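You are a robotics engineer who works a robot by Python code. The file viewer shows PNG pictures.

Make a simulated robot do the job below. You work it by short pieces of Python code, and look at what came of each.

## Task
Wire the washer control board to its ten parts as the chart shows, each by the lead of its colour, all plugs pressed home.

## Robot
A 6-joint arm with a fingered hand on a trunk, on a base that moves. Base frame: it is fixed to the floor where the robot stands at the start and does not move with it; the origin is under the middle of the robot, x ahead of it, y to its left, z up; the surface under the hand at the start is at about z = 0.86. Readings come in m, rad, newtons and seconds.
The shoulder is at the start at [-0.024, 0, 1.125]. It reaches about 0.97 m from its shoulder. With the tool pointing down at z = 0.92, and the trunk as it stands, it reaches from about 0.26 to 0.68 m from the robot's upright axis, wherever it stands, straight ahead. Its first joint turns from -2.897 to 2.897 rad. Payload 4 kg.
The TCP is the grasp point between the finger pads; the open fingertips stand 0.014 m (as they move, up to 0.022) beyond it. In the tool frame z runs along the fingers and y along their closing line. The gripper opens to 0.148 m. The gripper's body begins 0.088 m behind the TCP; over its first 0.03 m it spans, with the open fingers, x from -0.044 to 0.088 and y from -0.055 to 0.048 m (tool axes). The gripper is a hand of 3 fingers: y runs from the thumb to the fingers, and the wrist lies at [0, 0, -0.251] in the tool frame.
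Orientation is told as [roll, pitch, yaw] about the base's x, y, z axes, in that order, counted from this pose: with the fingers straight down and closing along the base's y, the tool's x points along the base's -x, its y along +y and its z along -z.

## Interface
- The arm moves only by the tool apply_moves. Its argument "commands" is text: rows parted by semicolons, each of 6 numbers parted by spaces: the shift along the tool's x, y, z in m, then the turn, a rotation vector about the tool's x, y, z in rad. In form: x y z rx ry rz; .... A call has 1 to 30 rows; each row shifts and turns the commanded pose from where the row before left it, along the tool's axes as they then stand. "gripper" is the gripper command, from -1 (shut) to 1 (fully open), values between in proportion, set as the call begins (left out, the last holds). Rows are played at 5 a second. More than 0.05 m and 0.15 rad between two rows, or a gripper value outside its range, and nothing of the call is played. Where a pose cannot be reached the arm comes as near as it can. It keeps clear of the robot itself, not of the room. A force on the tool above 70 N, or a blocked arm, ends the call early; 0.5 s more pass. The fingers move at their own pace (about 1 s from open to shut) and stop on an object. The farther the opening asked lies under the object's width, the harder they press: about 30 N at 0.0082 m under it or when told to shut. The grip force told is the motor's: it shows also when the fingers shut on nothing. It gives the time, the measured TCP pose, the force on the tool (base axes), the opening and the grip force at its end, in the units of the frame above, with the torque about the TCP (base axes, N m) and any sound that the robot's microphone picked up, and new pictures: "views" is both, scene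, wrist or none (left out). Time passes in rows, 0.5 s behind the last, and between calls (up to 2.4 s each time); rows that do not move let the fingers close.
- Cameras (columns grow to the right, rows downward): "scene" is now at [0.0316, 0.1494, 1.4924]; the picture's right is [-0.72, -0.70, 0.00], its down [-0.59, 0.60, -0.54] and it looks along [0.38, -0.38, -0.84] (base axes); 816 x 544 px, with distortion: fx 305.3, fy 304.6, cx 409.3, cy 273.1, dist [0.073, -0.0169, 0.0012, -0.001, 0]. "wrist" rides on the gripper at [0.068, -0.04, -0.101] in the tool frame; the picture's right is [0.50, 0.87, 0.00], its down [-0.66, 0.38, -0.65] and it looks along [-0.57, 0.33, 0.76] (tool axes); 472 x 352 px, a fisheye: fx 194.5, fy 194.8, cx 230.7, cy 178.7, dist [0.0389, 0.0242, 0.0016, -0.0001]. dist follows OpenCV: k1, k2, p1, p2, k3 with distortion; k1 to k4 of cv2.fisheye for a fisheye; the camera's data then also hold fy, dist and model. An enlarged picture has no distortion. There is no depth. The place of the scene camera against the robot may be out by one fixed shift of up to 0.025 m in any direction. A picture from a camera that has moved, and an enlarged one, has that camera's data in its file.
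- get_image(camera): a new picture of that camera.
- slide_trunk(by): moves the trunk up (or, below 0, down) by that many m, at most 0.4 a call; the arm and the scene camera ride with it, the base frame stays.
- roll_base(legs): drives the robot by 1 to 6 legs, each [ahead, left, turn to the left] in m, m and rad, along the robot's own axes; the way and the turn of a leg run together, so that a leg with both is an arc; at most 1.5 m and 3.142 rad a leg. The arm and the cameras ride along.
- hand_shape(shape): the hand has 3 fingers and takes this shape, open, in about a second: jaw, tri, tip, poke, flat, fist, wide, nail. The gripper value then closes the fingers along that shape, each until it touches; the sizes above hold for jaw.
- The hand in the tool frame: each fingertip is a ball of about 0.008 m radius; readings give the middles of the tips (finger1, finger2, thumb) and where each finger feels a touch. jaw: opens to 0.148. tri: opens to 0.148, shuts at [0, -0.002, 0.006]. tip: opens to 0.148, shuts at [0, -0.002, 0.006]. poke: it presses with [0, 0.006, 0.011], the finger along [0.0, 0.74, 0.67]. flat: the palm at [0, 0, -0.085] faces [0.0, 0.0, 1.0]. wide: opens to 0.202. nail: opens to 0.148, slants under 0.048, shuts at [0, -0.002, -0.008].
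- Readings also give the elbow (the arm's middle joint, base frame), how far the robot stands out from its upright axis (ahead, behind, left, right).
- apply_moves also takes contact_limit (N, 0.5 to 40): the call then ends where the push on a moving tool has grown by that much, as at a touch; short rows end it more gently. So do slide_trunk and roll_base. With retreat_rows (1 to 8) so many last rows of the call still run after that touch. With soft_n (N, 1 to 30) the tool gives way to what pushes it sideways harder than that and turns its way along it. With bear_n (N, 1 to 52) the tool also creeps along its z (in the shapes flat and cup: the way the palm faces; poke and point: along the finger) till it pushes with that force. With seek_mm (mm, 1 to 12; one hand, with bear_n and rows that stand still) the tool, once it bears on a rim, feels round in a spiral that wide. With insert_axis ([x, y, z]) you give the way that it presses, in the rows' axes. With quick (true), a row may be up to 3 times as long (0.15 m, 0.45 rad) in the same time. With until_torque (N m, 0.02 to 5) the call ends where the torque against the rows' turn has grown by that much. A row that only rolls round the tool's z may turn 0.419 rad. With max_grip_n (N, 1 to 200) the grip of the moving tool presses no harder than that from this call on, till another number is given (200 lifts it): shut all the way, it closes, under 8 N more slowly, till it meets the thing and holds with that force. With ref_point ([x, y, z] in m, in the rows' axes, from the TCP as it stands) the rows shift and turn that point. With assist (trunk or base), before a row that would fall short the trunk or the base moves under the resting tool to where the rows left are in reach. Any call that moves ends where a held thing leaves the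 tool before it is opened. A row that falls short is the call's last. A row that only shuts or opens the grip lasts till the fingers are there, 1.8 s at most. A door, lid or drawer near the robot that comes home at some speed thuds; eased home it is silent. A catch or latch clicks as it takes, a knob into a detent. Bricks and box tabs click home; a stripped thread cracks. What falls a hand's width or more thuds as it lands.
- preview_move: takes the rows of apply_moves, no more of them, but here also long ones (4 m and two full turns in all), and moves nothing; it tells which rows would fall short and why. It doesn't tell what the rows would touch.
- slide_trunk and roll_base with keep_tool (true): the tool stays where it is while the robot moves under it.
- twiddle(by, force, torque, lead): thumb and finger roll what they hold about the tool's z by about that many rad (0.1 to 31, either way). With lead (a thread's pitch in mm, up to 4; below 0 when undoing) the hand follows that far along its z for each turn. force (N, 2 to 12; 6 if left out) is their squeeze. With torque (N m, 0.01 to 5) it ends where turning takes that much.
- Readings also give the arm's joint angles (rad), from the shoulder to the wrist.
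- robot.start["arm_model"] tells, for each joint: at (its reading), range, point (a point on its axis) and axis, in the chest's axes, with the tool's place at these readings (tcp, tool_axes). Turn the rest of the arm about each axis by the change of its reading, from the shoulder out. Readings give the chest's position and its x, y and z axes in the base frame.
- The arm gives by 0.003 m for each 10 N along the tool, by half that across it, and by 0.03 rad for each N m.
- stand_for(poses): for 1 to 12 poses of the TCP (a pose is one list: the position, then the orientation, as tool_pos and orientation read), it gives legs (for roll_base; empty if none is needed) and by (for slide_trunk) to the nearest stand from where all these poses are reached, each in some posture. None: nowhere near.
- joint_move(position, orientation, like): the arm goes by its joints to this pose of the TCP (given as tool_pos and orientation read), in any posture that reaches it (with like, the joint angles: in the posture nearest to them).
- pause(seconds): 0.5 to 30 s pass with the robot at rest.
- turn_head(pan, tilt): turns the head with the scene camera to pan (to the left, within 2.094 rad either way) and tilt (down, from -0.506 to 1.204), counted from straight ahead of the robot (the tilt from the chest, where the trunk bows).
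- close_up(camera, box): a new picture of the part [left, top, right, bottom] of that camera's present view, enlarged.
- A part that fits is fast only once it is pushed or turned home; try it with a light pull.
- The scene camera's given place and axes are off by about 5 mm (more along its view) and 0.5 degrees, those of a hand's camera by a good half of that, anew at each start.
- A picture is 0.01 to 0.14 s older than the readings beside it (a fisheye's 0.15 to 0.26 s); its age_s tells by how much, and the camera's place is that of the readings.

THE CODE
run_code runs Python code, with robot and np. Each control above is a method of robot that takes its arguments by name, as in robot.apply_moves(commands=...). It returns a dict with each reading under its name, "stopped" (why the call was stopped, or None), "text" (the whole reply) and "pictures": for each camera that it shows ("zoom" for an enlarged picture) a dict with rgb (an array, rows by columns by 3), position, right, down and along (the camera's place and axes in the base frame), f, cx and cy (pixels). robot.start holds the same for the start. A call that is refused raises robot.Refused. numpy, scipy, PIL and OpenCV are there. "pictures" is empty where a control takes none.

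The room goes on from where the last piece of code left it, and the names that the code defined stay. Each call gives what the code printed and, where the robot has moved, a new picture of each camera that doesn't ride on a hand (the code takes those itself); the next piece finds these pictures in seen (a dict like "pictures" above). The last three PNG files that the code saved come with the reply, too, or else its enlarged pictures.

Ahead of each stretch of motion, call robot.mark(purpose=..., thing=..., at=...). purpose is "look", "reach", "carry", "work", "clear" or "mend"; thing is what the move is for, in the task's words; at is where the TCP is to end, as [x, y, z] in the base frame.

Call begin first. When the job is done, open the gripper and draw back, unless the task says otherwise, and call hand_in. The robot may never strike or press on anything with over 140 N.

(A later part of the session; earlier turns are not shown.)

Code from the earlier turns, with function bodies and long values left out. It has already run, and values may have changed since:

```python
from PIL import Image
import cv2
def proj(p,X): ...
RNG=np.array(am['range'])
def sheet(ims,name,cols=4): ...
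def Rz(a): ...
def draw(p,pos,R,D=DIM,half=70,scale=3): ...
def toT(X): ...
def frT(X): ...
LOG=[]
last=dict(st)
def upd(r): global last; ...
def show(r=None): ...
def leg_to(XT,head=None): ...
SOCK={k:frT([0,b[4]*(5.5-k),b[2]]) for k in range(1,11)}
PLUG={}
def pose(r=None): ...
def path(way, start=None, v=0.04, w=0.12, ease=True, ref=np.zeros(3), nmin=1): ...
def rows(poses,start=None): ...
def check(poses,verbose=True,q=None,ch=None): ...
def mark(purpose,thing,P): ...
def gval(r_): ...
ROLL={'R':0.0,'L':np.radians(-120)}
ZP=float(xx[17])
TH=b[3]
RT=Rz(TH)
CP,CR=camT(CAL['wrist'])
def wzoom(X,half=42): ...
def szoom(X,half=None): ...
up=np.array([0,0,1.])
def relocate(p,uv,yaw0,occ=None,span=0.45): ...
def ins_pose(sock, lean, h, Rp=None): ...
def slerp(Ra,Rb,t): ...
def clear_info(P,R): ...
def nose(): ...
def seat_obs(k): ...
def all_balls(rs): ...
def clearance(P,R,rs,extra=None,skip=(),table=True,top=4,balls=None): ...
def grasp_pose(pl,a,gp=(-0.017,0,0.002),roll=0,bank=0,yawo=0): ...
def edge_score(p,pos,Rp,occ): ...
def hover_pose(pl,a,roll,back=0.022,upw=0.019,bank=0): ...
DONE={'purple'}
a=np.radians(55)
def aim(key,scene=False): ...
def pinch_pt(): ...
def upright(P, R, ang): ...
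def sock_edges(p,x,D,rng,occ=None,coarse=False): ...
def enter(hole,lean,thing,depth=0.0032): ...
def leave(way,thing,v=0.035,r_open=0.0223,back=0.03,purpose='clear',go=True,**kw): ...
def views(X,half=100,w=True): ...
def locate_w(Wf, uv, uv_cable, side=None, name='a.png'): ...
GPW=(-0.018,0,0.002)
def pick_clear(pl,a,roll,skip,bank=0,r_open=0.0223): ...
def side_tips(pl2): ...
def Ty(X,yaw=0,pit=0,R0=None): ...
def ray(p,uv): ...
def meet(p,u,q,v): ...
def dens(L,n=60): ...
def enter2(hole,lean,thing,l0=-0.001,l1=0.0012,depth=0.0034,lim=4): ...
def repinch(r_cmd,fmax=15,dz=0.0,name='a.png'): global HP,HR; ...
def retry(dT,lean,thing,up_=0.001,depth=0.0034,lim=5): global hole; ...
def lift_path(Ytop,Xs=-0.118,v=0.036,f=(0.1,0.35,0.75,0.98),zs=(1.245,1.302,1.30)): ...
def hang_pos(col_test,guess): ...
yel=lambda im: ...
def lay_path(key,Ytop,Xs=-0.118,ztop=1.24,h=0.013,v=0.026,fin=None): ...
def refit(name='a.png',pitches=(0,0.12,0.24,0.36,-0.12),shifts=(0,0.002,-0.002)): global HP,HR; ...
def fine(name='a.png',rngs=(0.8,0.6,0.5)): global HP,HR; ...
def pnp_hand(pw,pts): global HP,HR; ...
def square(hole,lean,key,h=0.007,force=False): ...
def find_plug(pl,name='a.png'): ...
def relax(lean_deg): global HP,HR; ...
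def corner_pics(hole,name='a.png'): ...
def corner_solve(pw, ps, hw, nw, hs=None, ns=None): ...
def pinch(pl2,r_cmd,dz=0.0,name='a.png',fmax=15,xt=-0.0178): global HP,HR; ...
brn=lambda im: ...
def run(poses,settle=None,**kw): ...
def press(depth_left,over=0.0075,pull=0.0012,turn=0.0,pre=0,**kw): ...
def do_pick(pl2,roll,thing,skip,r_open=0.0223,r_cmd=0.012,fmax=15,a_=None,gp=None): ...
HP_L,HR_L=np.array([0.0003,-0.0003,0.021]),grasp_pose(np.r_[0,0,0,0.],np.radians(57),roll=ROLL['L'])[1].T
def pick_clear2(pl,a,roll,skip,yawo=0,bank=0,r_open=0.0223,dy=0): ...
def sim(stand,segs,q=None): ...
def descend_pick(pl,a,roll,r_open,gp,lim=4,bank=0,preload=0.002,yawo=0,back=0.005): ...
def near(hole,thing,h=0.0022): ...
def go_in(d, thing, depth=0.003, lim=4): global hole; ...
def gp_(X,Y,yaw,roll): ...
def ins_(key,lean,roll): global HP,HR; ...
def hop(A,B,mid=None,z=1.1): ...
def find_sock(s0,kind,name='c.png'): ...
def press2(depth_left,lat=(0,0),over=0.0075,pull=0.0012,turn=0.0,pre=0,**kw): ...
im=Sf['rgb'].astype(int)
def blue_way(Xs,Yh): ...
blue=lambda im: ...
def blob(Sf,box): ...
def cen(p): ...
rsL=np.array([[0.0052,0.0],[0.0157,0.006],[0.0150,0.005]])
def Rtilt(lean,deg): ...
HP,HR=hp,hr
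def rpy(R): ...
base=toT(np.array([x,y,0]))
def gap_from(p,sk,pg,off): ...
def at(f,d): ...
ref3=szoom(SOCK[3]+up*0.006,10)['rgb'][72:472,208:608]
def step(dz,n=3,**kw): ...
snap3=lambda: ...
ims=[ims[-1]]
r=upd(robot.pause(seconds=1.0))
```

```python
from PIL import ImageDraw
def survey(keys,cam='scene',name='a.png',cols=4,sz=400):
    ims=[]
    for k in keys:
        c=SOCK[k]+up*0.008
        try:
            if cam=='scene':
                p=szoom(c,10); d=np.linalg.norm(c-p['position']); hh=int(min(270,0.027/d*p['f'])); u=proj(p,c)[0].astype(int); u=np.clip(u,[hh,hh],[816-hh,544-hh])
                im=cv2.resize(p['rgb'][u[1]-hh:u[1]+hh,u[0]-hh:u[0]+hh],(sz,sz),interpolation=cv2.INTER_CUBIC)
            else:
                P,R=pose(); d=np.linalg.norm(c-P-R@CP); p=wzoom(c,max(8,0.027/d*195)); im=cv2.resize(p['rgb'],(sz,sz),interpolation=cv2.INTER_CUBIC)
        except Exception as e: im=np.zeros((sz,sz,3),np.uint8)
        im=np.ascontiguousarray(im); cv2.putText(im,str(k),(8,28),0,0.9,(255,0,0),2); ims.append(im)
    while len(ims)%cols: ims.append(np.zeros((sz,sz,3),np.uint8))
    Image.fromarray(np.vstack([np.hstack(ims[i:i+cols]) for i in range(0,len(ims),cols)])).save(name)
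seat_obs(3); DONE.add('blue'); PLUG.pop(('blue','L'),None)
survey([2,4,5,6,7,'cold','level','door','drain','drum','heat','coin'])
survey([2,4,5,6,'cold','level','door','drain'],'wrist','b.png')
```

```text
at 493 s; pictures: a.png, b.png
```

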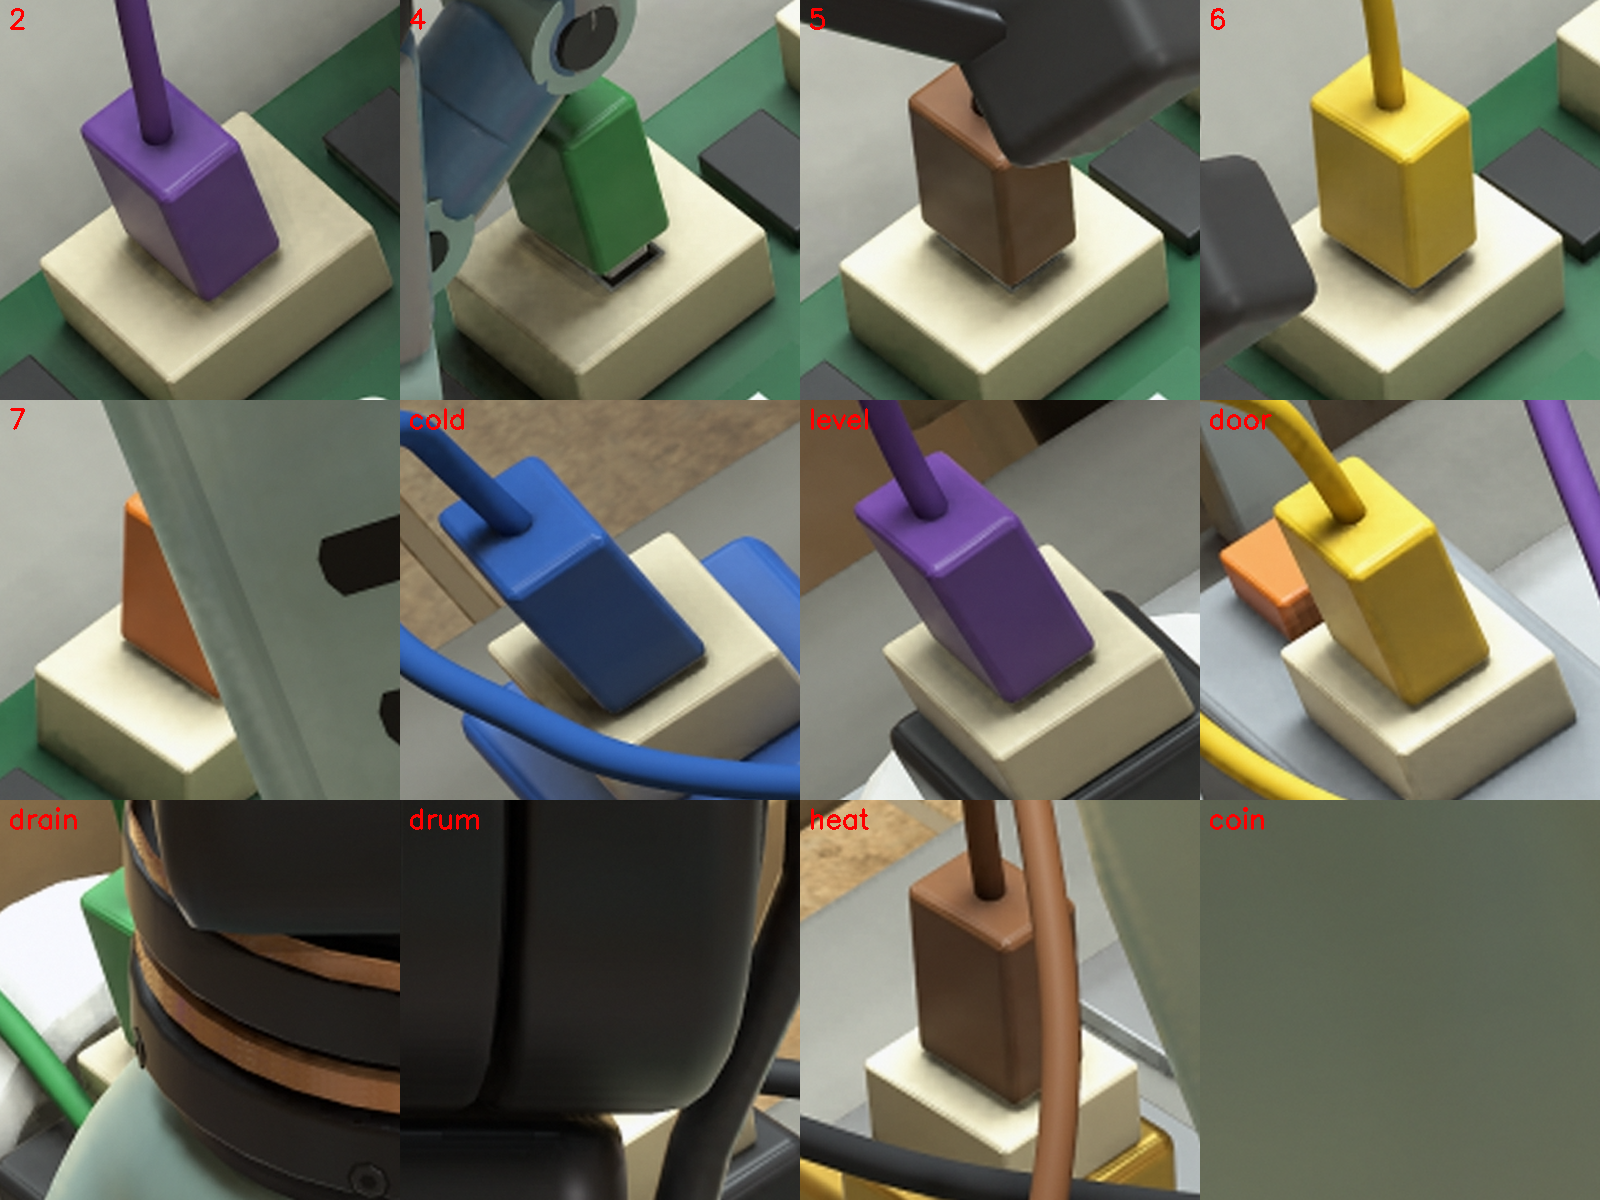

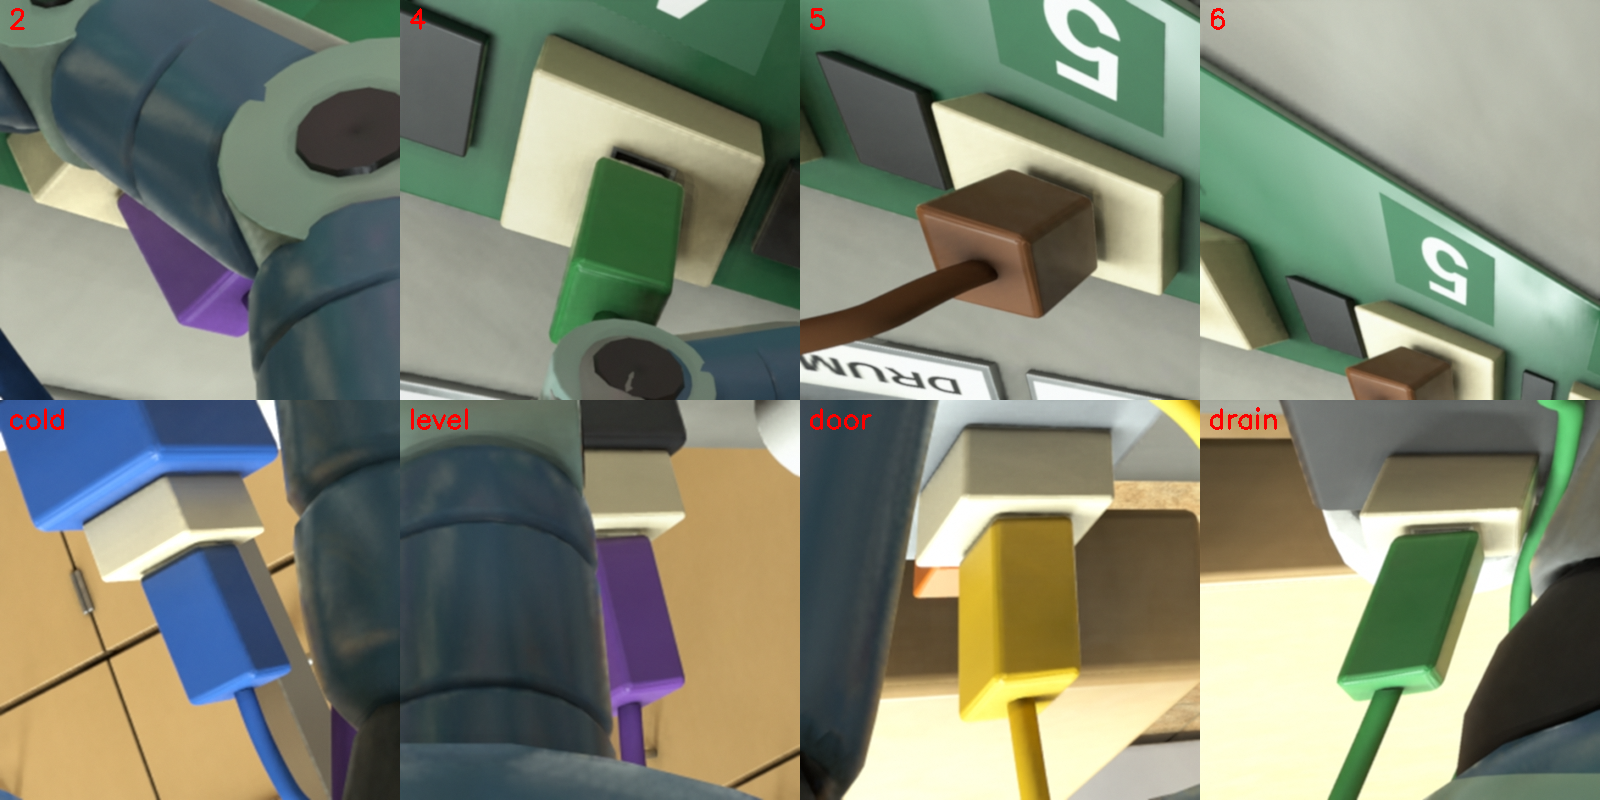

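```python
def seat_fit(k,cams=('scene','wrist'),x0=None,name=None,occ=None):
    c=SOCK[k]; pics=[]; P,R=pose()
    for cam in cams:
        pics.append(szoom(c+up*0.008,10) if cam=='scene' else wzoom(c+up*0.008,max(8,0.027/np.linalg.norm(c-P-R@CP)*195)))
    return pics
pg=seat_fit(4); Image.fromarray(np.hstack([cv2.resize(pg[0]['rgb'][72:472,208:608],(800,800),interpolation=cv2.INTER_CUBIC),cv2.resize(pg[1]['rgb'],(800,800),interpolation=cv2.INTER_CUBIC)])).save('a.png')
pb=seat_fit(5); Image.fromarray(np.hstack([cv2.resize(pb[0]['rgb'][72:472,208:608],(800,800),interpolation=cv2.INTER_CUBIC),cv2.resize(pb[1]['rgb'],(800,800),interpolation=cv2.INTER_CUBIC)])).save('b.png')
for l in LOG:
    if l.get('heard'): print(l.get('time_s'),l['heard'],toT(np.array(l['tool_pos'])).round(3),l.get('mean force'),l.get('wrist_force'))
```

```text
36.8 snap [0.152 0.266 0.935] None [3.0, -0.8, 12.0]
61.8 snap [0.01  0.212 0.904] [1.07, -1.27, -7.62] [0.3, -1.1, -7.9]
87.5 snap [ 0.001 -0.136  0.903] [-0.62, 0.19, -2.01] [-1.3, 0.8, -1.3]
108.1 snap [ 0.152 -0.055  0.982] None [0.6, 0.7, -0.1]
148.5 snap [-0.    -0.077  0.909] [-1.57, 0.68, 1.29] [-1.5, 1.7, 2.2]
174.6 snap [ 0.152 -0.258  0.952] [0.72, 2.18, -2.97] [0.6, 2.6, -3.1]
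210.8 snap [ 0.001 -0.016  0.906] [0.13, -0.99, -8.15] [-0.3, 0.6, -7.5]
233.6 snap [0.15  0.145 0.928] [2.33, -1.28, -1.65] [2.8, -1.4, -0.6]
267.6 snap [0.    0.044 0.907] [0.27, 0.3, -5.83] [0.8, 0.2, -7.7]
289.2 snap [ 0.152 -0.16   0.926] [2.04, 1.74, -4.13] [2.0, 1.4, -3.7]
318.8 snap [ 0.155 -0.356  0.938] [0.45, -0.09, -5.46] [-0.5, 0.4, -6.3]
340.7 snap [ 0.002 -0.216  0.909] [-0.97, -0.15, -7.51] [-0.8, 0.8, -8.9]
365.4 snap [0.001 0.102 0.906] [-1.44, -0.14, -8.81] [-2.7, 0.5, -8.4]
390.7 snap [0.152 0.062 0.945] [0.51, -0.83, -5.3] [-0.5, 1.1, -6.2]
411.5 snap [-0.    -0.275  0.905] [0.36, 0.62, -5.29] [-0.6, 1.4, -5.6]
433.3 snap [ 0.151 -0.439  0.929] [0.07, -0.15, -7.0] [0.0, -0.7, -7.9]
463.7 snap [0.151 0.344 0.946] [2.52, -1.23, -3.0] [2.1, 0.8, -3.2]
489.2 snap [0.001 0.14  0.906] [-0.1, 0.38, 13.63] [-0.7, 1.0, 13.3]
at 493 s; pictures: a.png, b.png
```

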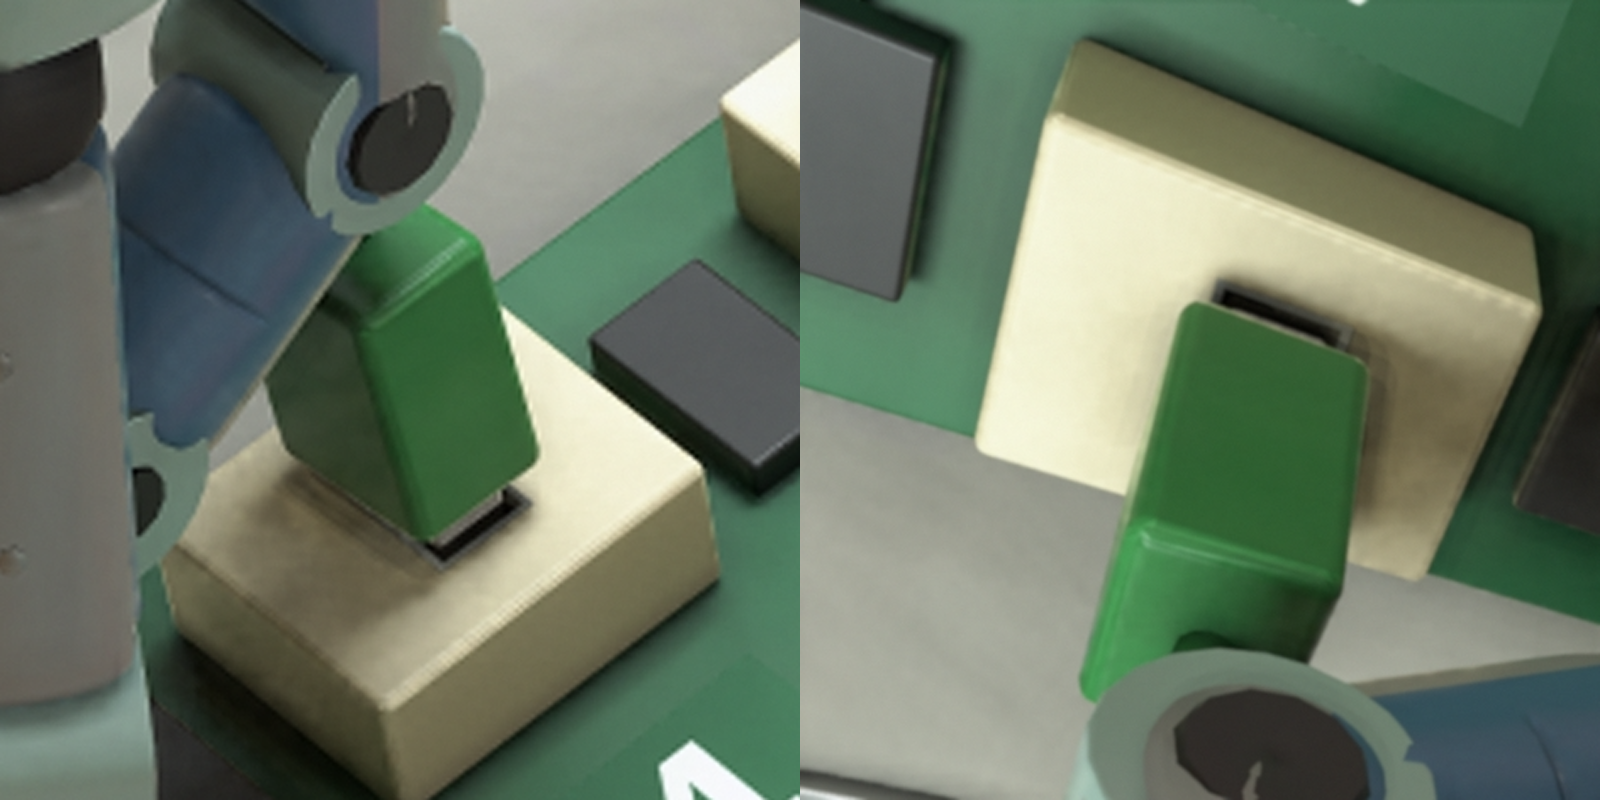

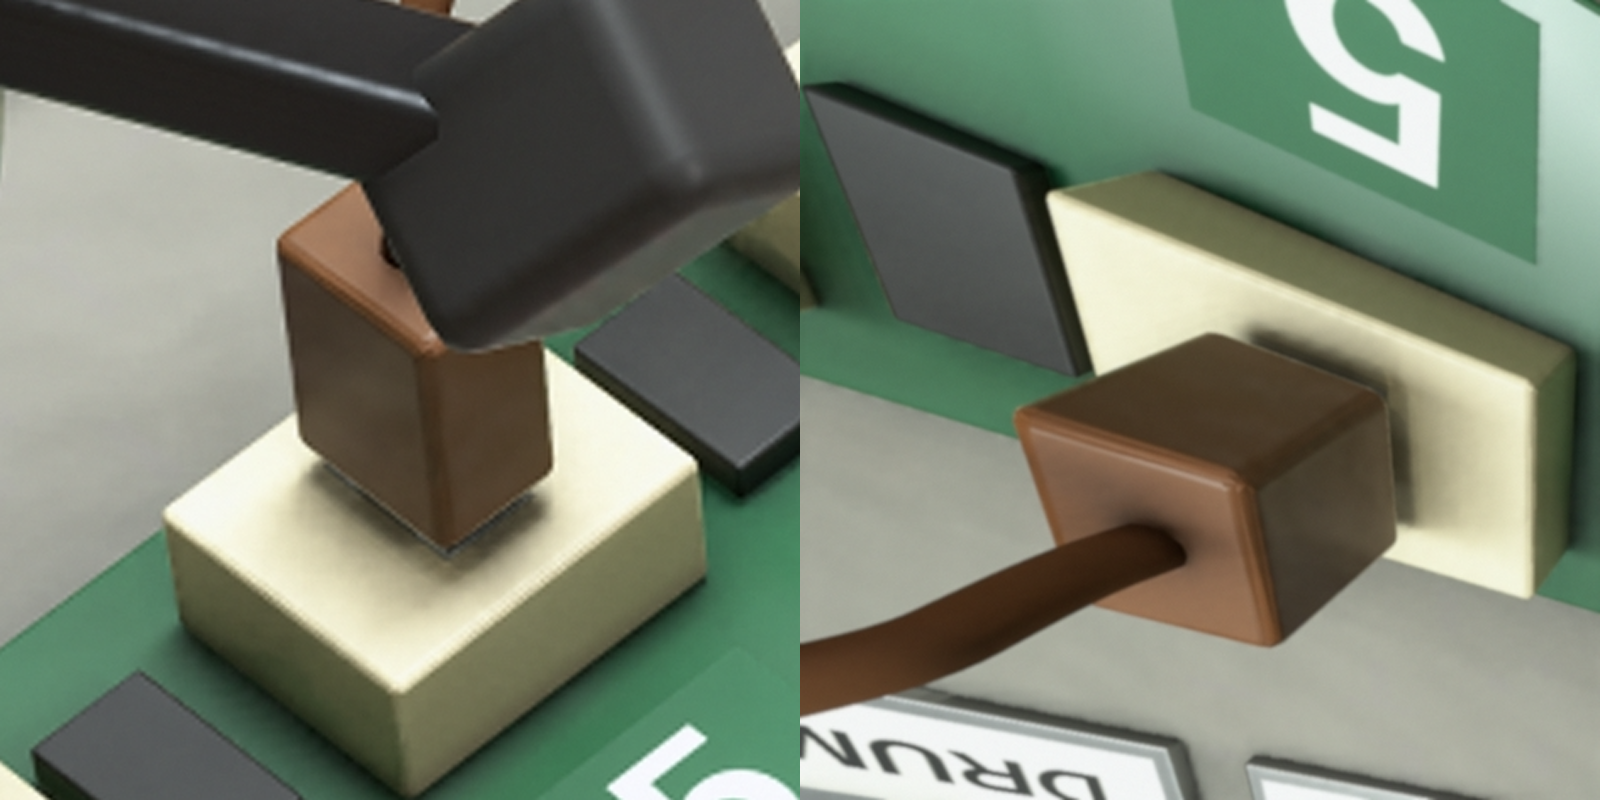

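```python
import os,glob,json
fs=sorted(glob.glob('*.png')); print(os.getcwd(),len(fs),fs[:5],fs[-8:])
im=Image.open([f for f in fs if 'zoom' in f][-1]); print(im.info)
print(set(f.split('_',1)[1] for f in fs if '_' in f), [f for f in os.listdir('.') if not f.endswith('.png')][:10])
```

```text
/workdir/runs/start0 4 ['a.png', 'b.png', 'c.png', 'w.png'] ['a.png', 'b.png', 'c.png', 'w.png']
Traceback (most recent call last):
  File "code296", line 3, in <module>
    im=Image.open([f for f in fs if 'zoom' in f][-1]); print(im.info)
                  ~~~~~~~~~~~~~~~~~~~~~~~~~~~~~~^^^^
IndexError: list index out of range
at 493 s; pictures: none, as the robot has not moved
```

```python
for n,v in list(globals().items()):
    if isinstance(v,dict) and 'rgb' in v and 'position' in v:
        try: print(n,v['rgb'].shape,'f %.0f'%v['f'],toT(np.array(v['position'])).round(2),(np.array(v['along'])@RT).round(2))
        except Exception as e: print(n,e)
for l in LOG:
    t=l.get('time_s',0)
    if (30<t<66) or (145<t<156) or (105<t<112): print(t,toT(np.array(l['tool_pos'])).round(4),l.get('mean force'),l.get('wrist_force'),l.get('grip_force'),l.get('heard'),(l.get('stopped') or '')[:40])
```

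```text
p (542, 816, 3) f 5025 [-0.44  0.37  1.5 ] [ 0.38 -0.38 -0.84]
z1 (542, 816, 3) f 1585 [-0.64  0.28  1.49] [ 0.46 -0.27 -0.84]
z2 (542, 816, 3) f 1855 [-0.64  0.28  1.49] [ 0.46 -0.27 -0.84]
z3 (542, 816, 3) f 1666 [-0.64  0.28  1.49] [ 0.46 -0.27 -0.84]
S0 (544, 816, 3) f 305 [-0.64  0.28  1.49] [ 0.46 -0.27 -0.84]
W0 (352, 472, 3) f 194 [-0.24  0.05  1.2 ] [ 0.46  0.47 -0.76]
zb (542, 816, 3) f 624 [-0.64  0.28  1.49] [ 0.46 -0.27 -0.84]
zh (542, 816, 3) f 1175 [-0.64  0.28  1.49] [ 0.46 -0.27 -0.84]
zp (542, 816, 3) f 2788 [-0.64  0.28  1.49] [ 0.46 -0.27 -0.84]
zs (542, 816, 3) f 2763 [-0.64  0.28  1.49] [ 0.46 -0.27 -0.84]
zw (472, 472, 3) f 322 [-0.02  0.11  1.03] [ 0.6  -0.42 -0.68]
zw2 (472, 472, 3) f 582 [-0.24  0.05  1.2 ] [ 0.46  0.47 -0.76]
za (542, 816, 3) f 948 [-0.64  0.28  1.49] [ 0.46 -0.27 -0.84]
zc (542, 816, 3) f 1202 [-0.64  0.28  1.49] [ 0.46 -0.27 -0.84]
ps (542, 816, 3) f 4725 [-0.44  0.37  1.5 ] [ 0.38 -0.38 -0.84]
pw (472, 472, 3) f 1761 [-0.07  0.07  1.  ] [ 0.56  0.6  -0.57]
zz (542, 816, 3) f 778 [-0.64  0.28  1.49] [ 0.46 -0.27 -0.84]
W1 (352, 472, 3) f 194 [-0.1   0.13  1.2 ] [ 0.56  0.33 -0.76]
pf (352, 472, 3) f 194 [-0.1   0.13  1.2 ] [ 0.56  0.33 -0.76]
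S (544, 816, 3) f 305 [-0.42  0.12  1.49] [ 0.38 -0.38 -0.84]
W (352, 472, 3) f 194 [-0.04  0.35  0.99] [ 0.54  0.46 -0.7 ]
pz (472, 472, 3) f 1761 [0.08 0.36 1.  ] [ 0.59 -0.7  -0.4 ]
PZR (542, 816, 3) f 1486 [-0.45  0.44  1.5 ] [ 0.39 -0.36 -0.85]
c0 (544, 816, 3) f 305 [-0.66  0.27  1.5 ] [ 0.47 -0.25 -0.85]
c1 (544, 816, 3) f 305 [-0.45  0.44  1.5 ] [ 0.39 -0.36 -0.85]
pf2 (472, 472, 3) f 707 [-0.04  0.35  0.99] [ 0.54  0.46 -0.7 ]
W3 (352, 472, 3) f 194 [-0.04  0.35  0.99] [ 0.54  0.46 -0.7 ]
pw3 (472, 472, 3) f 948 [-0.04  0.35  0.99] [ 0.55  0.46 -0.7 ]
zwr (472, 472, 3) f 322 [-0.02  0.11  1.03] [ 0.6  -0.42 -0.68]
pbr (472, 472, 3) f 598 [-0.04  0.35  0.99] [ 0.55  0.46 -0.7 ]
psr (542, 816, 3) f 1890 [-0.43  0.45  1.49] [ 0.38 -0.38 -0.84]
Wf (352, 472, 3) f 194 [-0.07  0.07  1.01] [ 0.55  0.6  -0.57]
pw4 (472, 472, 3) f 1052 [-0.05  0.36  0.99] [ 0.55  0.45 -0.7 ]
zcc (542, 816, 3) f 1202 [-0.66  0.28  1.5 ] [ 0.47 -0.26 -0.84]
w3 (352, 472, 3) f 194 [-0.04  0.35  0.99] [ 0.55  0.46 -0.7 ]
Sx (544, 816, 3) f 305 [-0.43  0.45  1.49] [ 0.38 -0.38 -0.84]
psA (542, 816, 3) f 1255 [-0.45  0.45  1.5 ] [ 0.39 -0.37 -0.84]
psB (542, 816, 3) f 1273 [-0.44  0.05  1.5 ] [ 0.39 -0.37 -0.84]
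z (542, 816, 3) f 929 [-0.42  0.12  1.49] [ 0.38 -0.38 -0.84]
Sf (544, 816, 3) f 305 [-0.42  0.12  1.49] [ 0.38 -0.38 -0.84]
32.4 [0.1523 0.2654 0.9462] None [0.1, 0.0, 2.6] 16.7 None stopped in row 10: the force on the tool
34.8 [0.1523 0.266  0.942 ] None [0.3, 0.8, 1.7] 18.9 None stopped in row 10: the force on the tool
36.8 [0.1516 0.2655 0.9353] None [3.0, -0.8, 12.0] 20.7 snap 
37.7 [0.1522 0.2659 0.9373] [-0.39, 1.64, 2.98] [-0.5, 1.5, 2.3] 20.3 None 
38.8 [0.1527 0.2646 0.9373] [-0.64, 0.45, -2.99] [-1.3, 0.6, -3.5] 19.4 None 
41.4 [0.0589 0.344  1.0019] None [-0.1, 0.8, 0.1] 0.0 None 
43.8 [0.0645 0.3025 0.9047] None [0.2, 0.2, 0.1] 0.0 None 
47.0 [0.0389 0.3428 0.9054] None [0.2, 0.4, -0.4] 0.0 None 
49.7 [0.035  0.3683 0.8806] None [-0.3, -0.6, 1.5] 0.0 None stopped in row 10: the force on the tool
50.7 [0.037  0.369  0.8797] [-0.18, 0.03, 0.62] [-0.7, 0.7, 2.2] 13.0 None 
52.4 [0.0383 0.3665 0.9187] None [-0.1, -0.5, 0.4] 11.7 None 
56.8 [0.012  0.2117 0.926 ] None [-0.1, 0.6, 0.1] 6.3 None 
59.3 [0.0088 0.2115 0.9103] None [0.5, 0.4, 0.4] 6.4 None stopped in row 10: the force on the tool
61.8 [0.0097 0.2122 0.9039] [1.07, -1.27, -7.62] [0.3, -1.1, -7.9] 10.5 snap 
106.6 [ 0.1528 -0.0565  0.9862] [-0.67, -0.75, 3.64] [-1.5, -0.8, 3.3] 15.9 None 
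108.1 [ 0.1523 -0.0554  0.9821] None [0.6, 0.7, -0.1] 17.0 snap stopped in row 5: the held thing left th
109.4 [ 0.1543 -0.0566  0.9827] [-1.36, 1.8, -6.59] [-1.9, 1.3, -6.9] 12.3 None 
145.8 [-0.0008 -0.0767  0.9141] [-0.08, -0.23, 1.33] [-0.5, 0.5, 2.0] 14.9 None 
148.5 [-0.0005 -0.0767  0.9086] [-1.57, 0.68, 1.29] [-1.5, 1.7, 2.2] 14.1 snap 
149.8 [-0.0006 -0.0766  0.9094] [-1.68, 1.69, -0.15] [-1.5, 2.1, 0.4] 10.2 None 
151.8 [-0.0008 -0.079   0.9137] [-0.67, 0.53, -0.67] [0.2, 0.4, -0.5] 0.9 None 
155.7 [-0.1162 -0.3005  1.0104] None [0.2, 0.1, -0.8] 0.1 None
at 493 s; pictures: none, as the robot has not moved
```

```python
pl=PLUG[('red','L')]; ps=szoom(pl[:3],30); pl_=relocate(ps,proj(ps,pl[:3]-Rz(pl[3])[:,0]*0.012+up*0.0062)[0],pl[3]); print(toT(pl_[:3]),(pl_[3]-TH+np.pi)%(2*np.pi)-np.pi,edge_score(ps,pl_[:3],Rz(pl_[3]),None))
if np.linalg.norm(pl_[:3]-pl[:3])<0.012: pl=pl_
Ph,Rh=hover_pose(pl,a,ROLL['L']); P,R=pose(); print(toT(Ph)); clear_info(Ph,Rh)
way=[(frT((-0.012,0.128,0.995)),slerp(R,Rh,0.04)),(frT((-0.105,0.20,1.03)),slerp(R,Rh,0.35)),(frT((-0.175,0.36,0.985)),slerp(R,Rh,0.8)),(Ph+up*0.03-Rz(pl[3])[:,0]*0.015,Rh),(Ph,Rh)]
pp=leave(way,'red lead',purpose='reach',go=False,v=0.03)
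Pg,Rg=grasp_pose(pl,a,gp=GPW,roll=ROLL['L'])
r=robot.preview_move(commands='; '.join(rows(pp+[(Pg,Rg)])[:30])); print(r['text'][:300])
```

```text
[-0.1902  0.4941  0.8667] 1.4462672024089578 32.886594398130136
[-0.195   0.4555  0.8979]
  wrist [-0.2205  0.2515  1.0419] cam [-0.2719  0.4035  0.9909] maxX fingers -0.151 low 0.881 tilt 55.0
n 21 ikerr 0.0143 max dq [0.07 0.1  0.   0.09 0.18 0.08 0.09] end q [-0.12  0.57  0.    2.57  1.88  0.98 -2.24] min|q6| 0.78
path clear (16.3, 'table', 51)
would fall short: row 18, 19 (row 18: joint 3 at its end (1 is at the shoulder); short by 0.031 m and 0.07 rad; another posture of the arm reaches the last pose; with assist the robot looks for a place from which the rows are in reach)
fingertips at the last pose, as now bent (base frame): [[0.514,
at 493 s; pictures: scene, 1211_zoom.png
```

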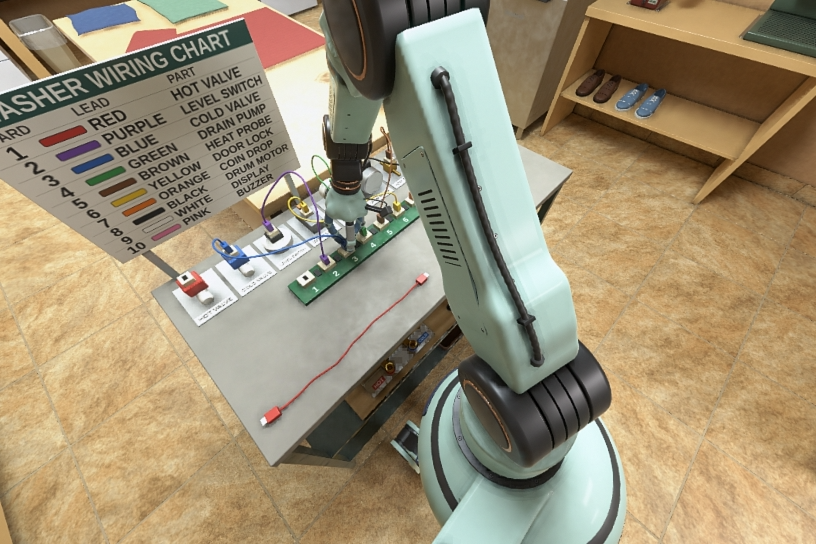

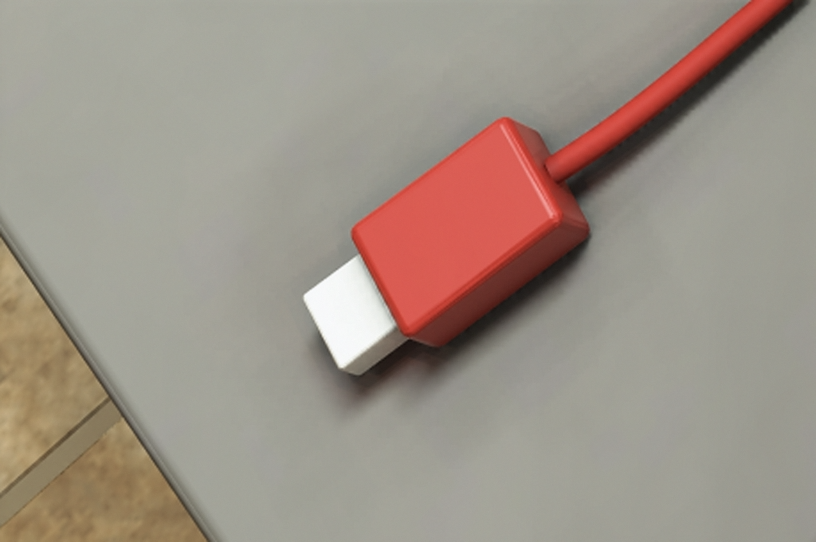

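```python
pl=relocate(ps,np.array([455,225.]),PLUG[('red','L')][3]); print(toT(pl[:3]),(pl[3]-TH+np.pi)%(2*np.pi)-np.pi,edge_score(ps,pl[:3],Rz(pl[3]),None))
Image.fromarray(draw(ps,pl[:3],Rz(pl[3]),half=200,scale=1.5)).save('a.png')
Ph,Rh=hover_pose(pl,a,ROLL['L']); P,R=pose(); clear_info(Ph,Rh)
way=[(frT((-0.012,0.128,0.995)),slerp(R,Rh,0.04)),(frT((-0.095,0.21,1.03)),slerp(R,Rh,0.35)),(frT((-0.16,0.37,0.985)),slerp(R,Rh,0.8)),(Ph+up*0.03-Rz(pl[3])[:,0]*0.015+RT[:,0]*0.006,Rh),(Ph,Rh)]
pp=leave(way,'red lead',purpose='reach',go=False,v=0.03)
Pg,Rg=grasp_pose(pl,a,gp=GPW,roll=ROLL['L'])
r=robot.preview_move(commands='; '.join(rows(pp+[(Pg,Rg),(Pg-up*0.005,Rg)])[:30])); print(r['text'][:300]); print(RNG)
Q,e=check(pp+[(Pg,Rg)]); print(Q[-6:].round(2))
```

```text
[-0.1898  0.4967  0.8667] 1.4479643025854383 76.11108888448835
  wrist [-0.2198  0.254   1.0419] cam [-0.2714  0.4059  0.9909] maxX fingers -0.150 low 0.881 tilt 55.0
n 21 ikerr 0.0090 max dq [0.06 0.1  0.   0.08 0.17 0.08 0.1 ] end q [-0.13  0.57  0.    2.57  1.89  0.98 -2.24] min|q6| 0.78
path clear (16.3, 'table', 51)
would fall short: row 18, 19 (row 18: joint 3 at its end (1 is at the shoulder); short by 0.01 m and 0.017 rad; another posture of the arm reaches the last pose; with assist the robot looks for a place from which the rows are in reach)
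fingertips at the last pose, as now bent (base frame): [[0.515, 
[[-2.8623  2.8623]
 [-1.4661  2.0595]
 [ 0.      0.    ]
 [ 0.0349  2.5656]
 [-2.8623  2.8623]
 [-2.0071  2.0071]
 [-3.002   3.002 ]]
n 22 ikerr 0.0090 max dq [0.08 0.1  0.   0.08 0.17 0.08 0.1 ] end q [-0.21  0.63  0.    2.55  2.01  1.   -2.3 ] min|q6| 0.78
[[ 0.02  0.28  0.    2.53  1.44  0.9  -1.93]
 [-0.03  0.36  0.    2.57  1.62  0.92 -2.02]
 [-0.08  0.46  0.    2.57  1.76  0.95 -2.11]
 [-0.12  0.53  0.    2.57  1.85  0.97 -2.19]
 [-0.13  0.57  0.    2.57  1.89  0.98 -2.24]
 [-0.21  0.63  0.    2.55  2.01  1.   -2.3 ]]
at 493 s; pictures: scene, a.png
```

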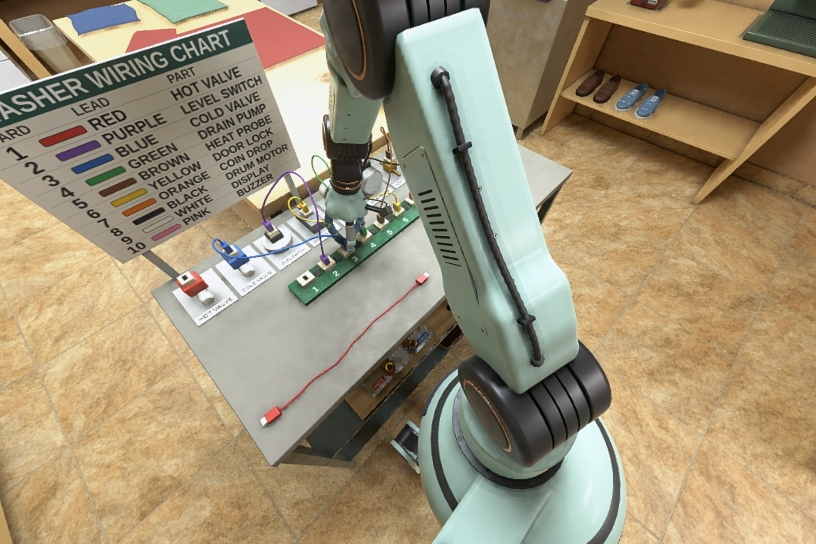

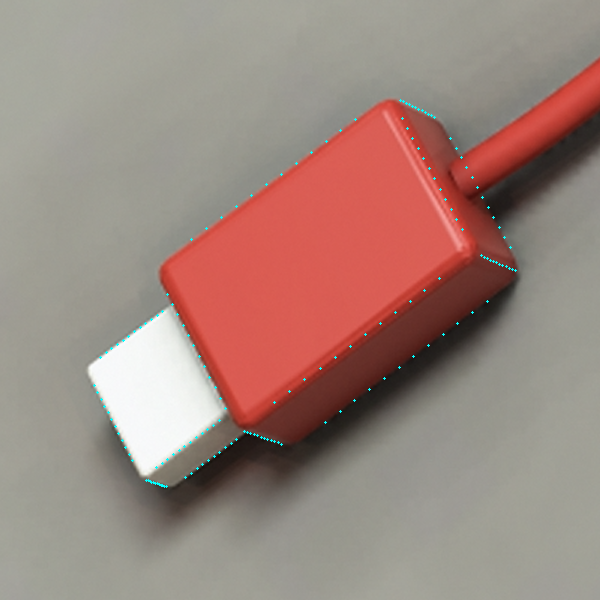

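```python
hp,hr=HP.copy(),HR.copy(); HP,HR=HP_L.copy(),HR_L.copy()
PhL,RhL=ins_pose(SOCK['hot'],1,0.0); P1,R1=ins_pose(SOCK[1],1,0.0)
redR2=np.r_[frT((-0.165,0.33,ZP)),TH-2.75]; PrR,RrR=grasp_pose(redR2,a,gp=GPW,roll=ROLL['L'])
drag=path([(Pg+up*0.025,Rg)]+[(frT(X),slerp(Rg,RhL,t)) for X,t in (((-0.175,0.56,0.94),0.15),((-0.13,0.68,0.96),0.4),((-0.02,0.66,1.0),0.7),((0.10,0.53,1.02),0.95))]+[(PhL+up*0.03,RhL),(PhL,RhL)],start=(Pg,Rg),v=0.03)
print(clearance(*ins_pose(SOCK['hot'],1,-0.009),rsL,top=3)); clear_info(PhL,RhL)
HP,HR=hp,hr
for st in ((-0.48,0.22),(-0.50,0.22),(-0.50,0.28),(-0.53,0.25)):
    print(st); sh=RT@np.r_[np.array(st)-base[:2],0]
    Q,e=check([(P-sh*t,R) for t in np.linspace(0,1,12)],verbose=False)
    sim(st,[('leave',pp+[(Pg,Rg)]),('drag',drag),('redR',hop((PhL,RhL),(PrR,RrR),mid=(0.0,0.42,1.05))),('s1',hop((PrR,RrR),(P1,R1),mid=(-0.09,0.3,1.0)))],q=Q[-1])
```

```text
[(6.5, 'hot_s', 25), (17.2, 'chart', 35), (17.8, 'hot', 23)]
  wrist [0.1542 0.5997 1.165 ] cam [0.0843 0.5539 1.0189] maxX fingers 0.205 low 0.934 tilt 33.0
(-0.48, 0.22)
leave      err 0.0000 dq 0.18 min|q6| 0.83 max q4 2.52 [-0.19  0.63  0.    2.47  1.94  0.97 -2.21]
drag       err 0.0312 dq 0.55 min|q6| 0.32 max q4 2.49 [-0.54  1.3   0.    0.21 -0.58  1.74 -0.04]
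redR       err 0.0340 dq 0.29 min|q6| 1.60 max q4 1.52 [-0.35  0.93  0.    1.46 -0.07  1.6  -2.09]
s1         err 0.0000 dq 0.15 min|q6| 1.05 max q4 1.69 [-0.38  0.66  0.    1.66 -0.68  1.05  0.31]
(-0.5, 0.22)
leave      err 0.0000 dq 0.17 min|q6| 0.87 max q4 2.46 [-0.18  0.63  0.    2.41  1.89  0.95 -2.14]
drag       err 0.0447 dq 0.50 min|q6| 0.35 max q4 2.43 [-0.53  1.3   0.    0.21 -0.58  1.71 -0.05]
redR       err 0.0475 dq 0.33 min|q6| 1.65 max q4 1.43 [-0.34  0.96  0.    1.37 -0.08  1.65 -2.1 ]
s1         err 0.0000 dq 0.15 min|q6| 1.08 max q4 1.61 [-0.37  0.7   0.    1.58 -0.67  1.08  0.27]
(-0.5, 0.28)
leave      err 0.0000 dq 0.15 min|q6| 0.93 max q4 2.45 [ 0.    0.63  0.    2.43  1.71  0.97 -2.15]
drag       err 0.0233 dq 0.48 min|q6| 0.38 max q4 2.45 [-0.46  1.29  0.    0.21 -0.58  1.72 -0.11]
redR       err 0.0264 dq 0.27 min|q6| 1.60 max q4 1.50 [-0.24  0.93  0.    1.45 -0.15  1.6  -2.17]
s1         err 0.0000 dq 0.16 min|q6| 1.00 max q4 1.66 [-0.27  0.66  0.    1.66 -0.72  1.    0.23]
(-0.53, 0.25)
leave      err 0.0000 dq 0.15 min|q6| 0.94 max q4 2.37 [-0.08  0.64  0.    2.33  1.74  0.94 -2.05]
drag       err 0.0543 dq 0.43 min|q6| 0.41 max q4 2.36 [-0.48  1.29  0.    0.21 -0.59  1.66 -0.1 ]
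redR       err 0.0573 dq 0.21 min|q6| 1.66 max q4 1.33 [-0.27  1.    0.    1.26 -0.13  1.71 -2.16]
s1         err 0.0000 dq 0.15 min|q6| 1.09 max q4 1.51 [-0.3   0.73  0.    1.49 -0.68  1.09  0.19]
at 493 s; pictures: none, as the robot has not moved
```

```python
P,R=pose(); w0=(P-up*0.001,R)
pp=[w0,w0]+path([(P-R[:,2]*0.03+up*0.004,R),(frT((-0.01,0.128,0.995)),slerp(R,Rh,0.04)),(frT((-0.035,0.14,1.02)),slerp(R,Rh,0.12))],start=w0,v=0.03); Q,e=check(pp); B=all_balls([0.0223]*3)
print(min(clearance(P_,R_,None,top=1,balls=B,skip=('plug_3',))[0] for P_,R_ in pp))
mark('clear','blue lead',pp[-1][0]); run(pp,gripper=gval(0.0223))
mark('reach','red lead',Pg)
r=upd(robot.roll_base(legs=[leg_to((-0.50,0.22))])); show(r)
x,y,h=last['robot x, y, heading']; base=toT(np.array([x,y,0])); print(base,h-TH)
survey([2,3,4,5],'scene','a.png'); survey([3,4,5,6,'cold','level','door','drain'],'wrist','b.png')
```

```text
n 9 ikerr 0.0000 max dq [0.02 0.04 0.   0.03 0.02 0.06 0.03] end q [ 0.35  0.31  0.    1.83  0.38  1.07 -2.02] min|q6| 0.78
(-5.5, 'plug_4', 68)
t 495.2 stop None T [-0.0371  0.1382  1.0209] F [0.2, -0.2, -0.4] M [-0.02, 0.03, 0.0] gap 0.029 gf 0.0
    {'mean force': [-0.55, 0.08, -0.03], 'fingertips': [[0.0199, 0.0109, 0.0064], [-0.0195, 0.0118, 0.006], [0.0006, -0.0225, 0.0059]], 'joint angles': [0.349, 0.302, 0.0, 1.836, 0.377, 1.073, -2.023], "joints allow a turn about the tool's z of": [4.887, -0.873], 'stops so far': 1}
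t 496.7 stop None T [-0.082   0.1413  1.022 ] F [-0.2, 0.1, 0.6] M [0.05, 0.02, -0.02] gap 0.029 gf 0.1
    {'fingertips': [[0.0199, 0.0109, 0.0064], [-0.0195, 0.0118, 0.006], [0.0006, -0.0225, 0.0059]], 'joint angles': [0.349, 0.302, 0.0, 1.836, 0.377, 1.075, -2.023], 'stops so far': 1}
[-0.5009  0.2219  0.    ] -0.0018236721195317163
at 497 s; pictures: scene, a.png, b.png
```

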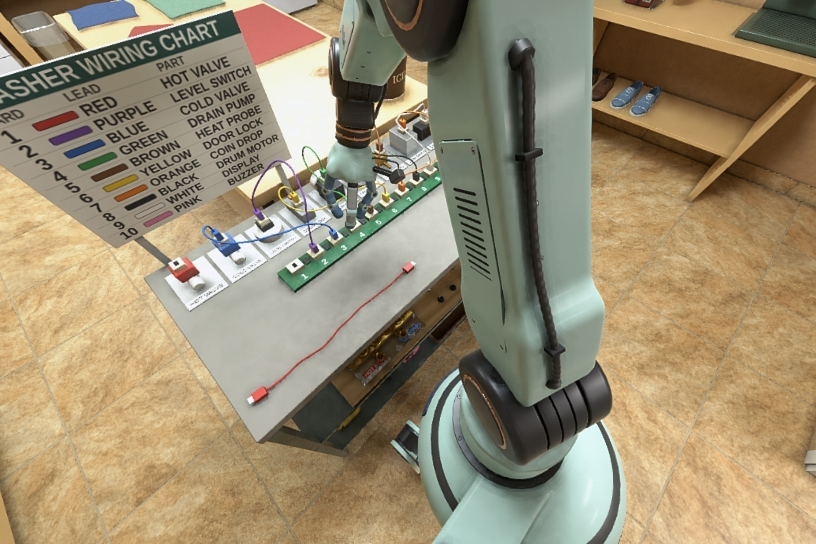

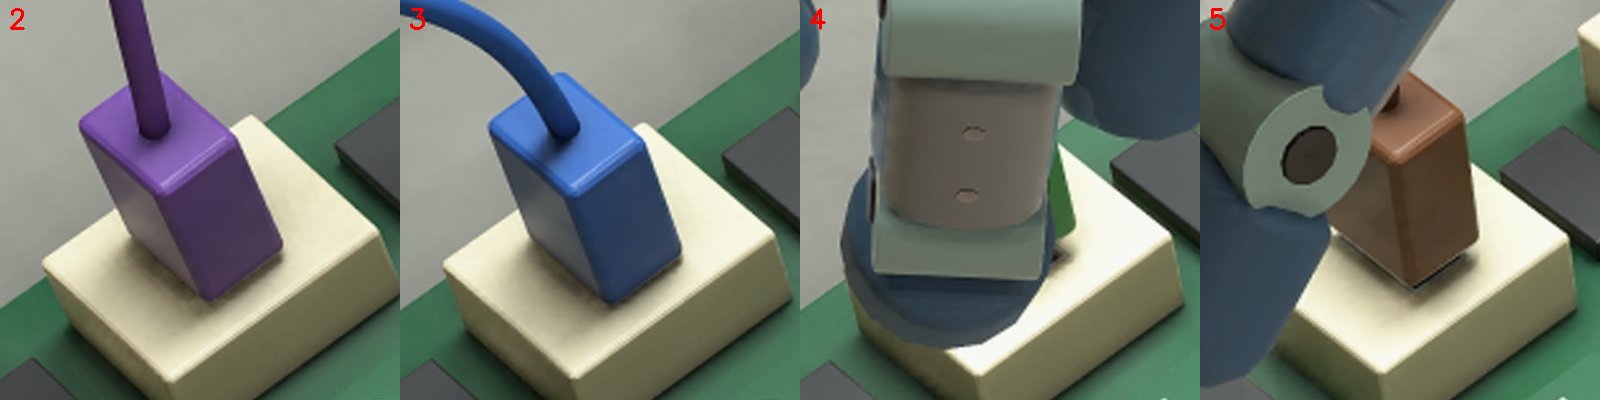

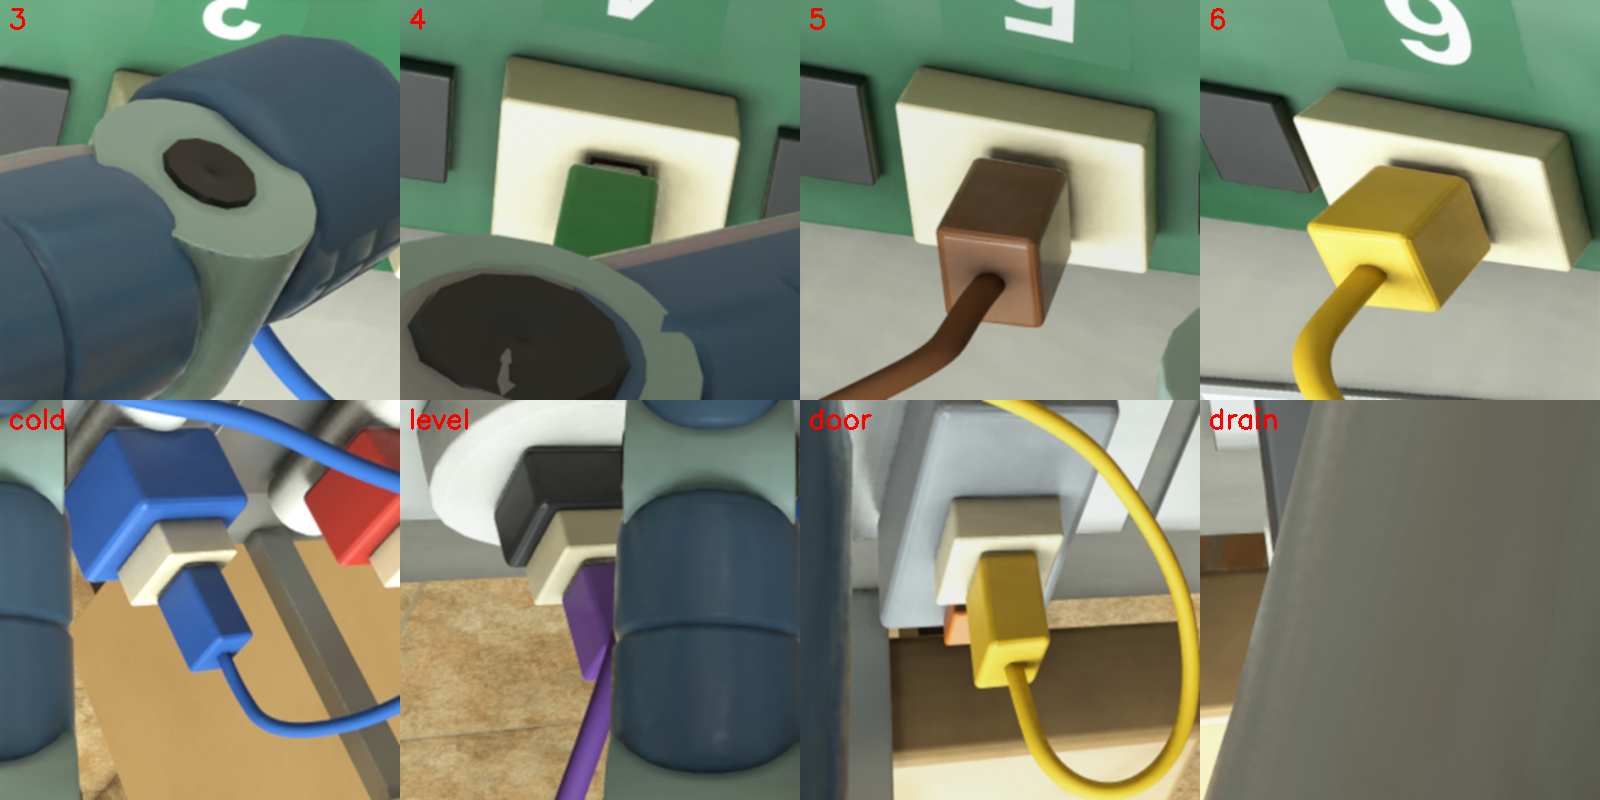

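```python
survey([6,7,8,9,10,'cold','level','door','heat','coin','display','buzzer'],'scene','a.png'); survey([7,8,9,10,'drum','heat','coin','display'],'wrist','b.png')
```

```text
at 497 s; pictures: a.png, b.png
```

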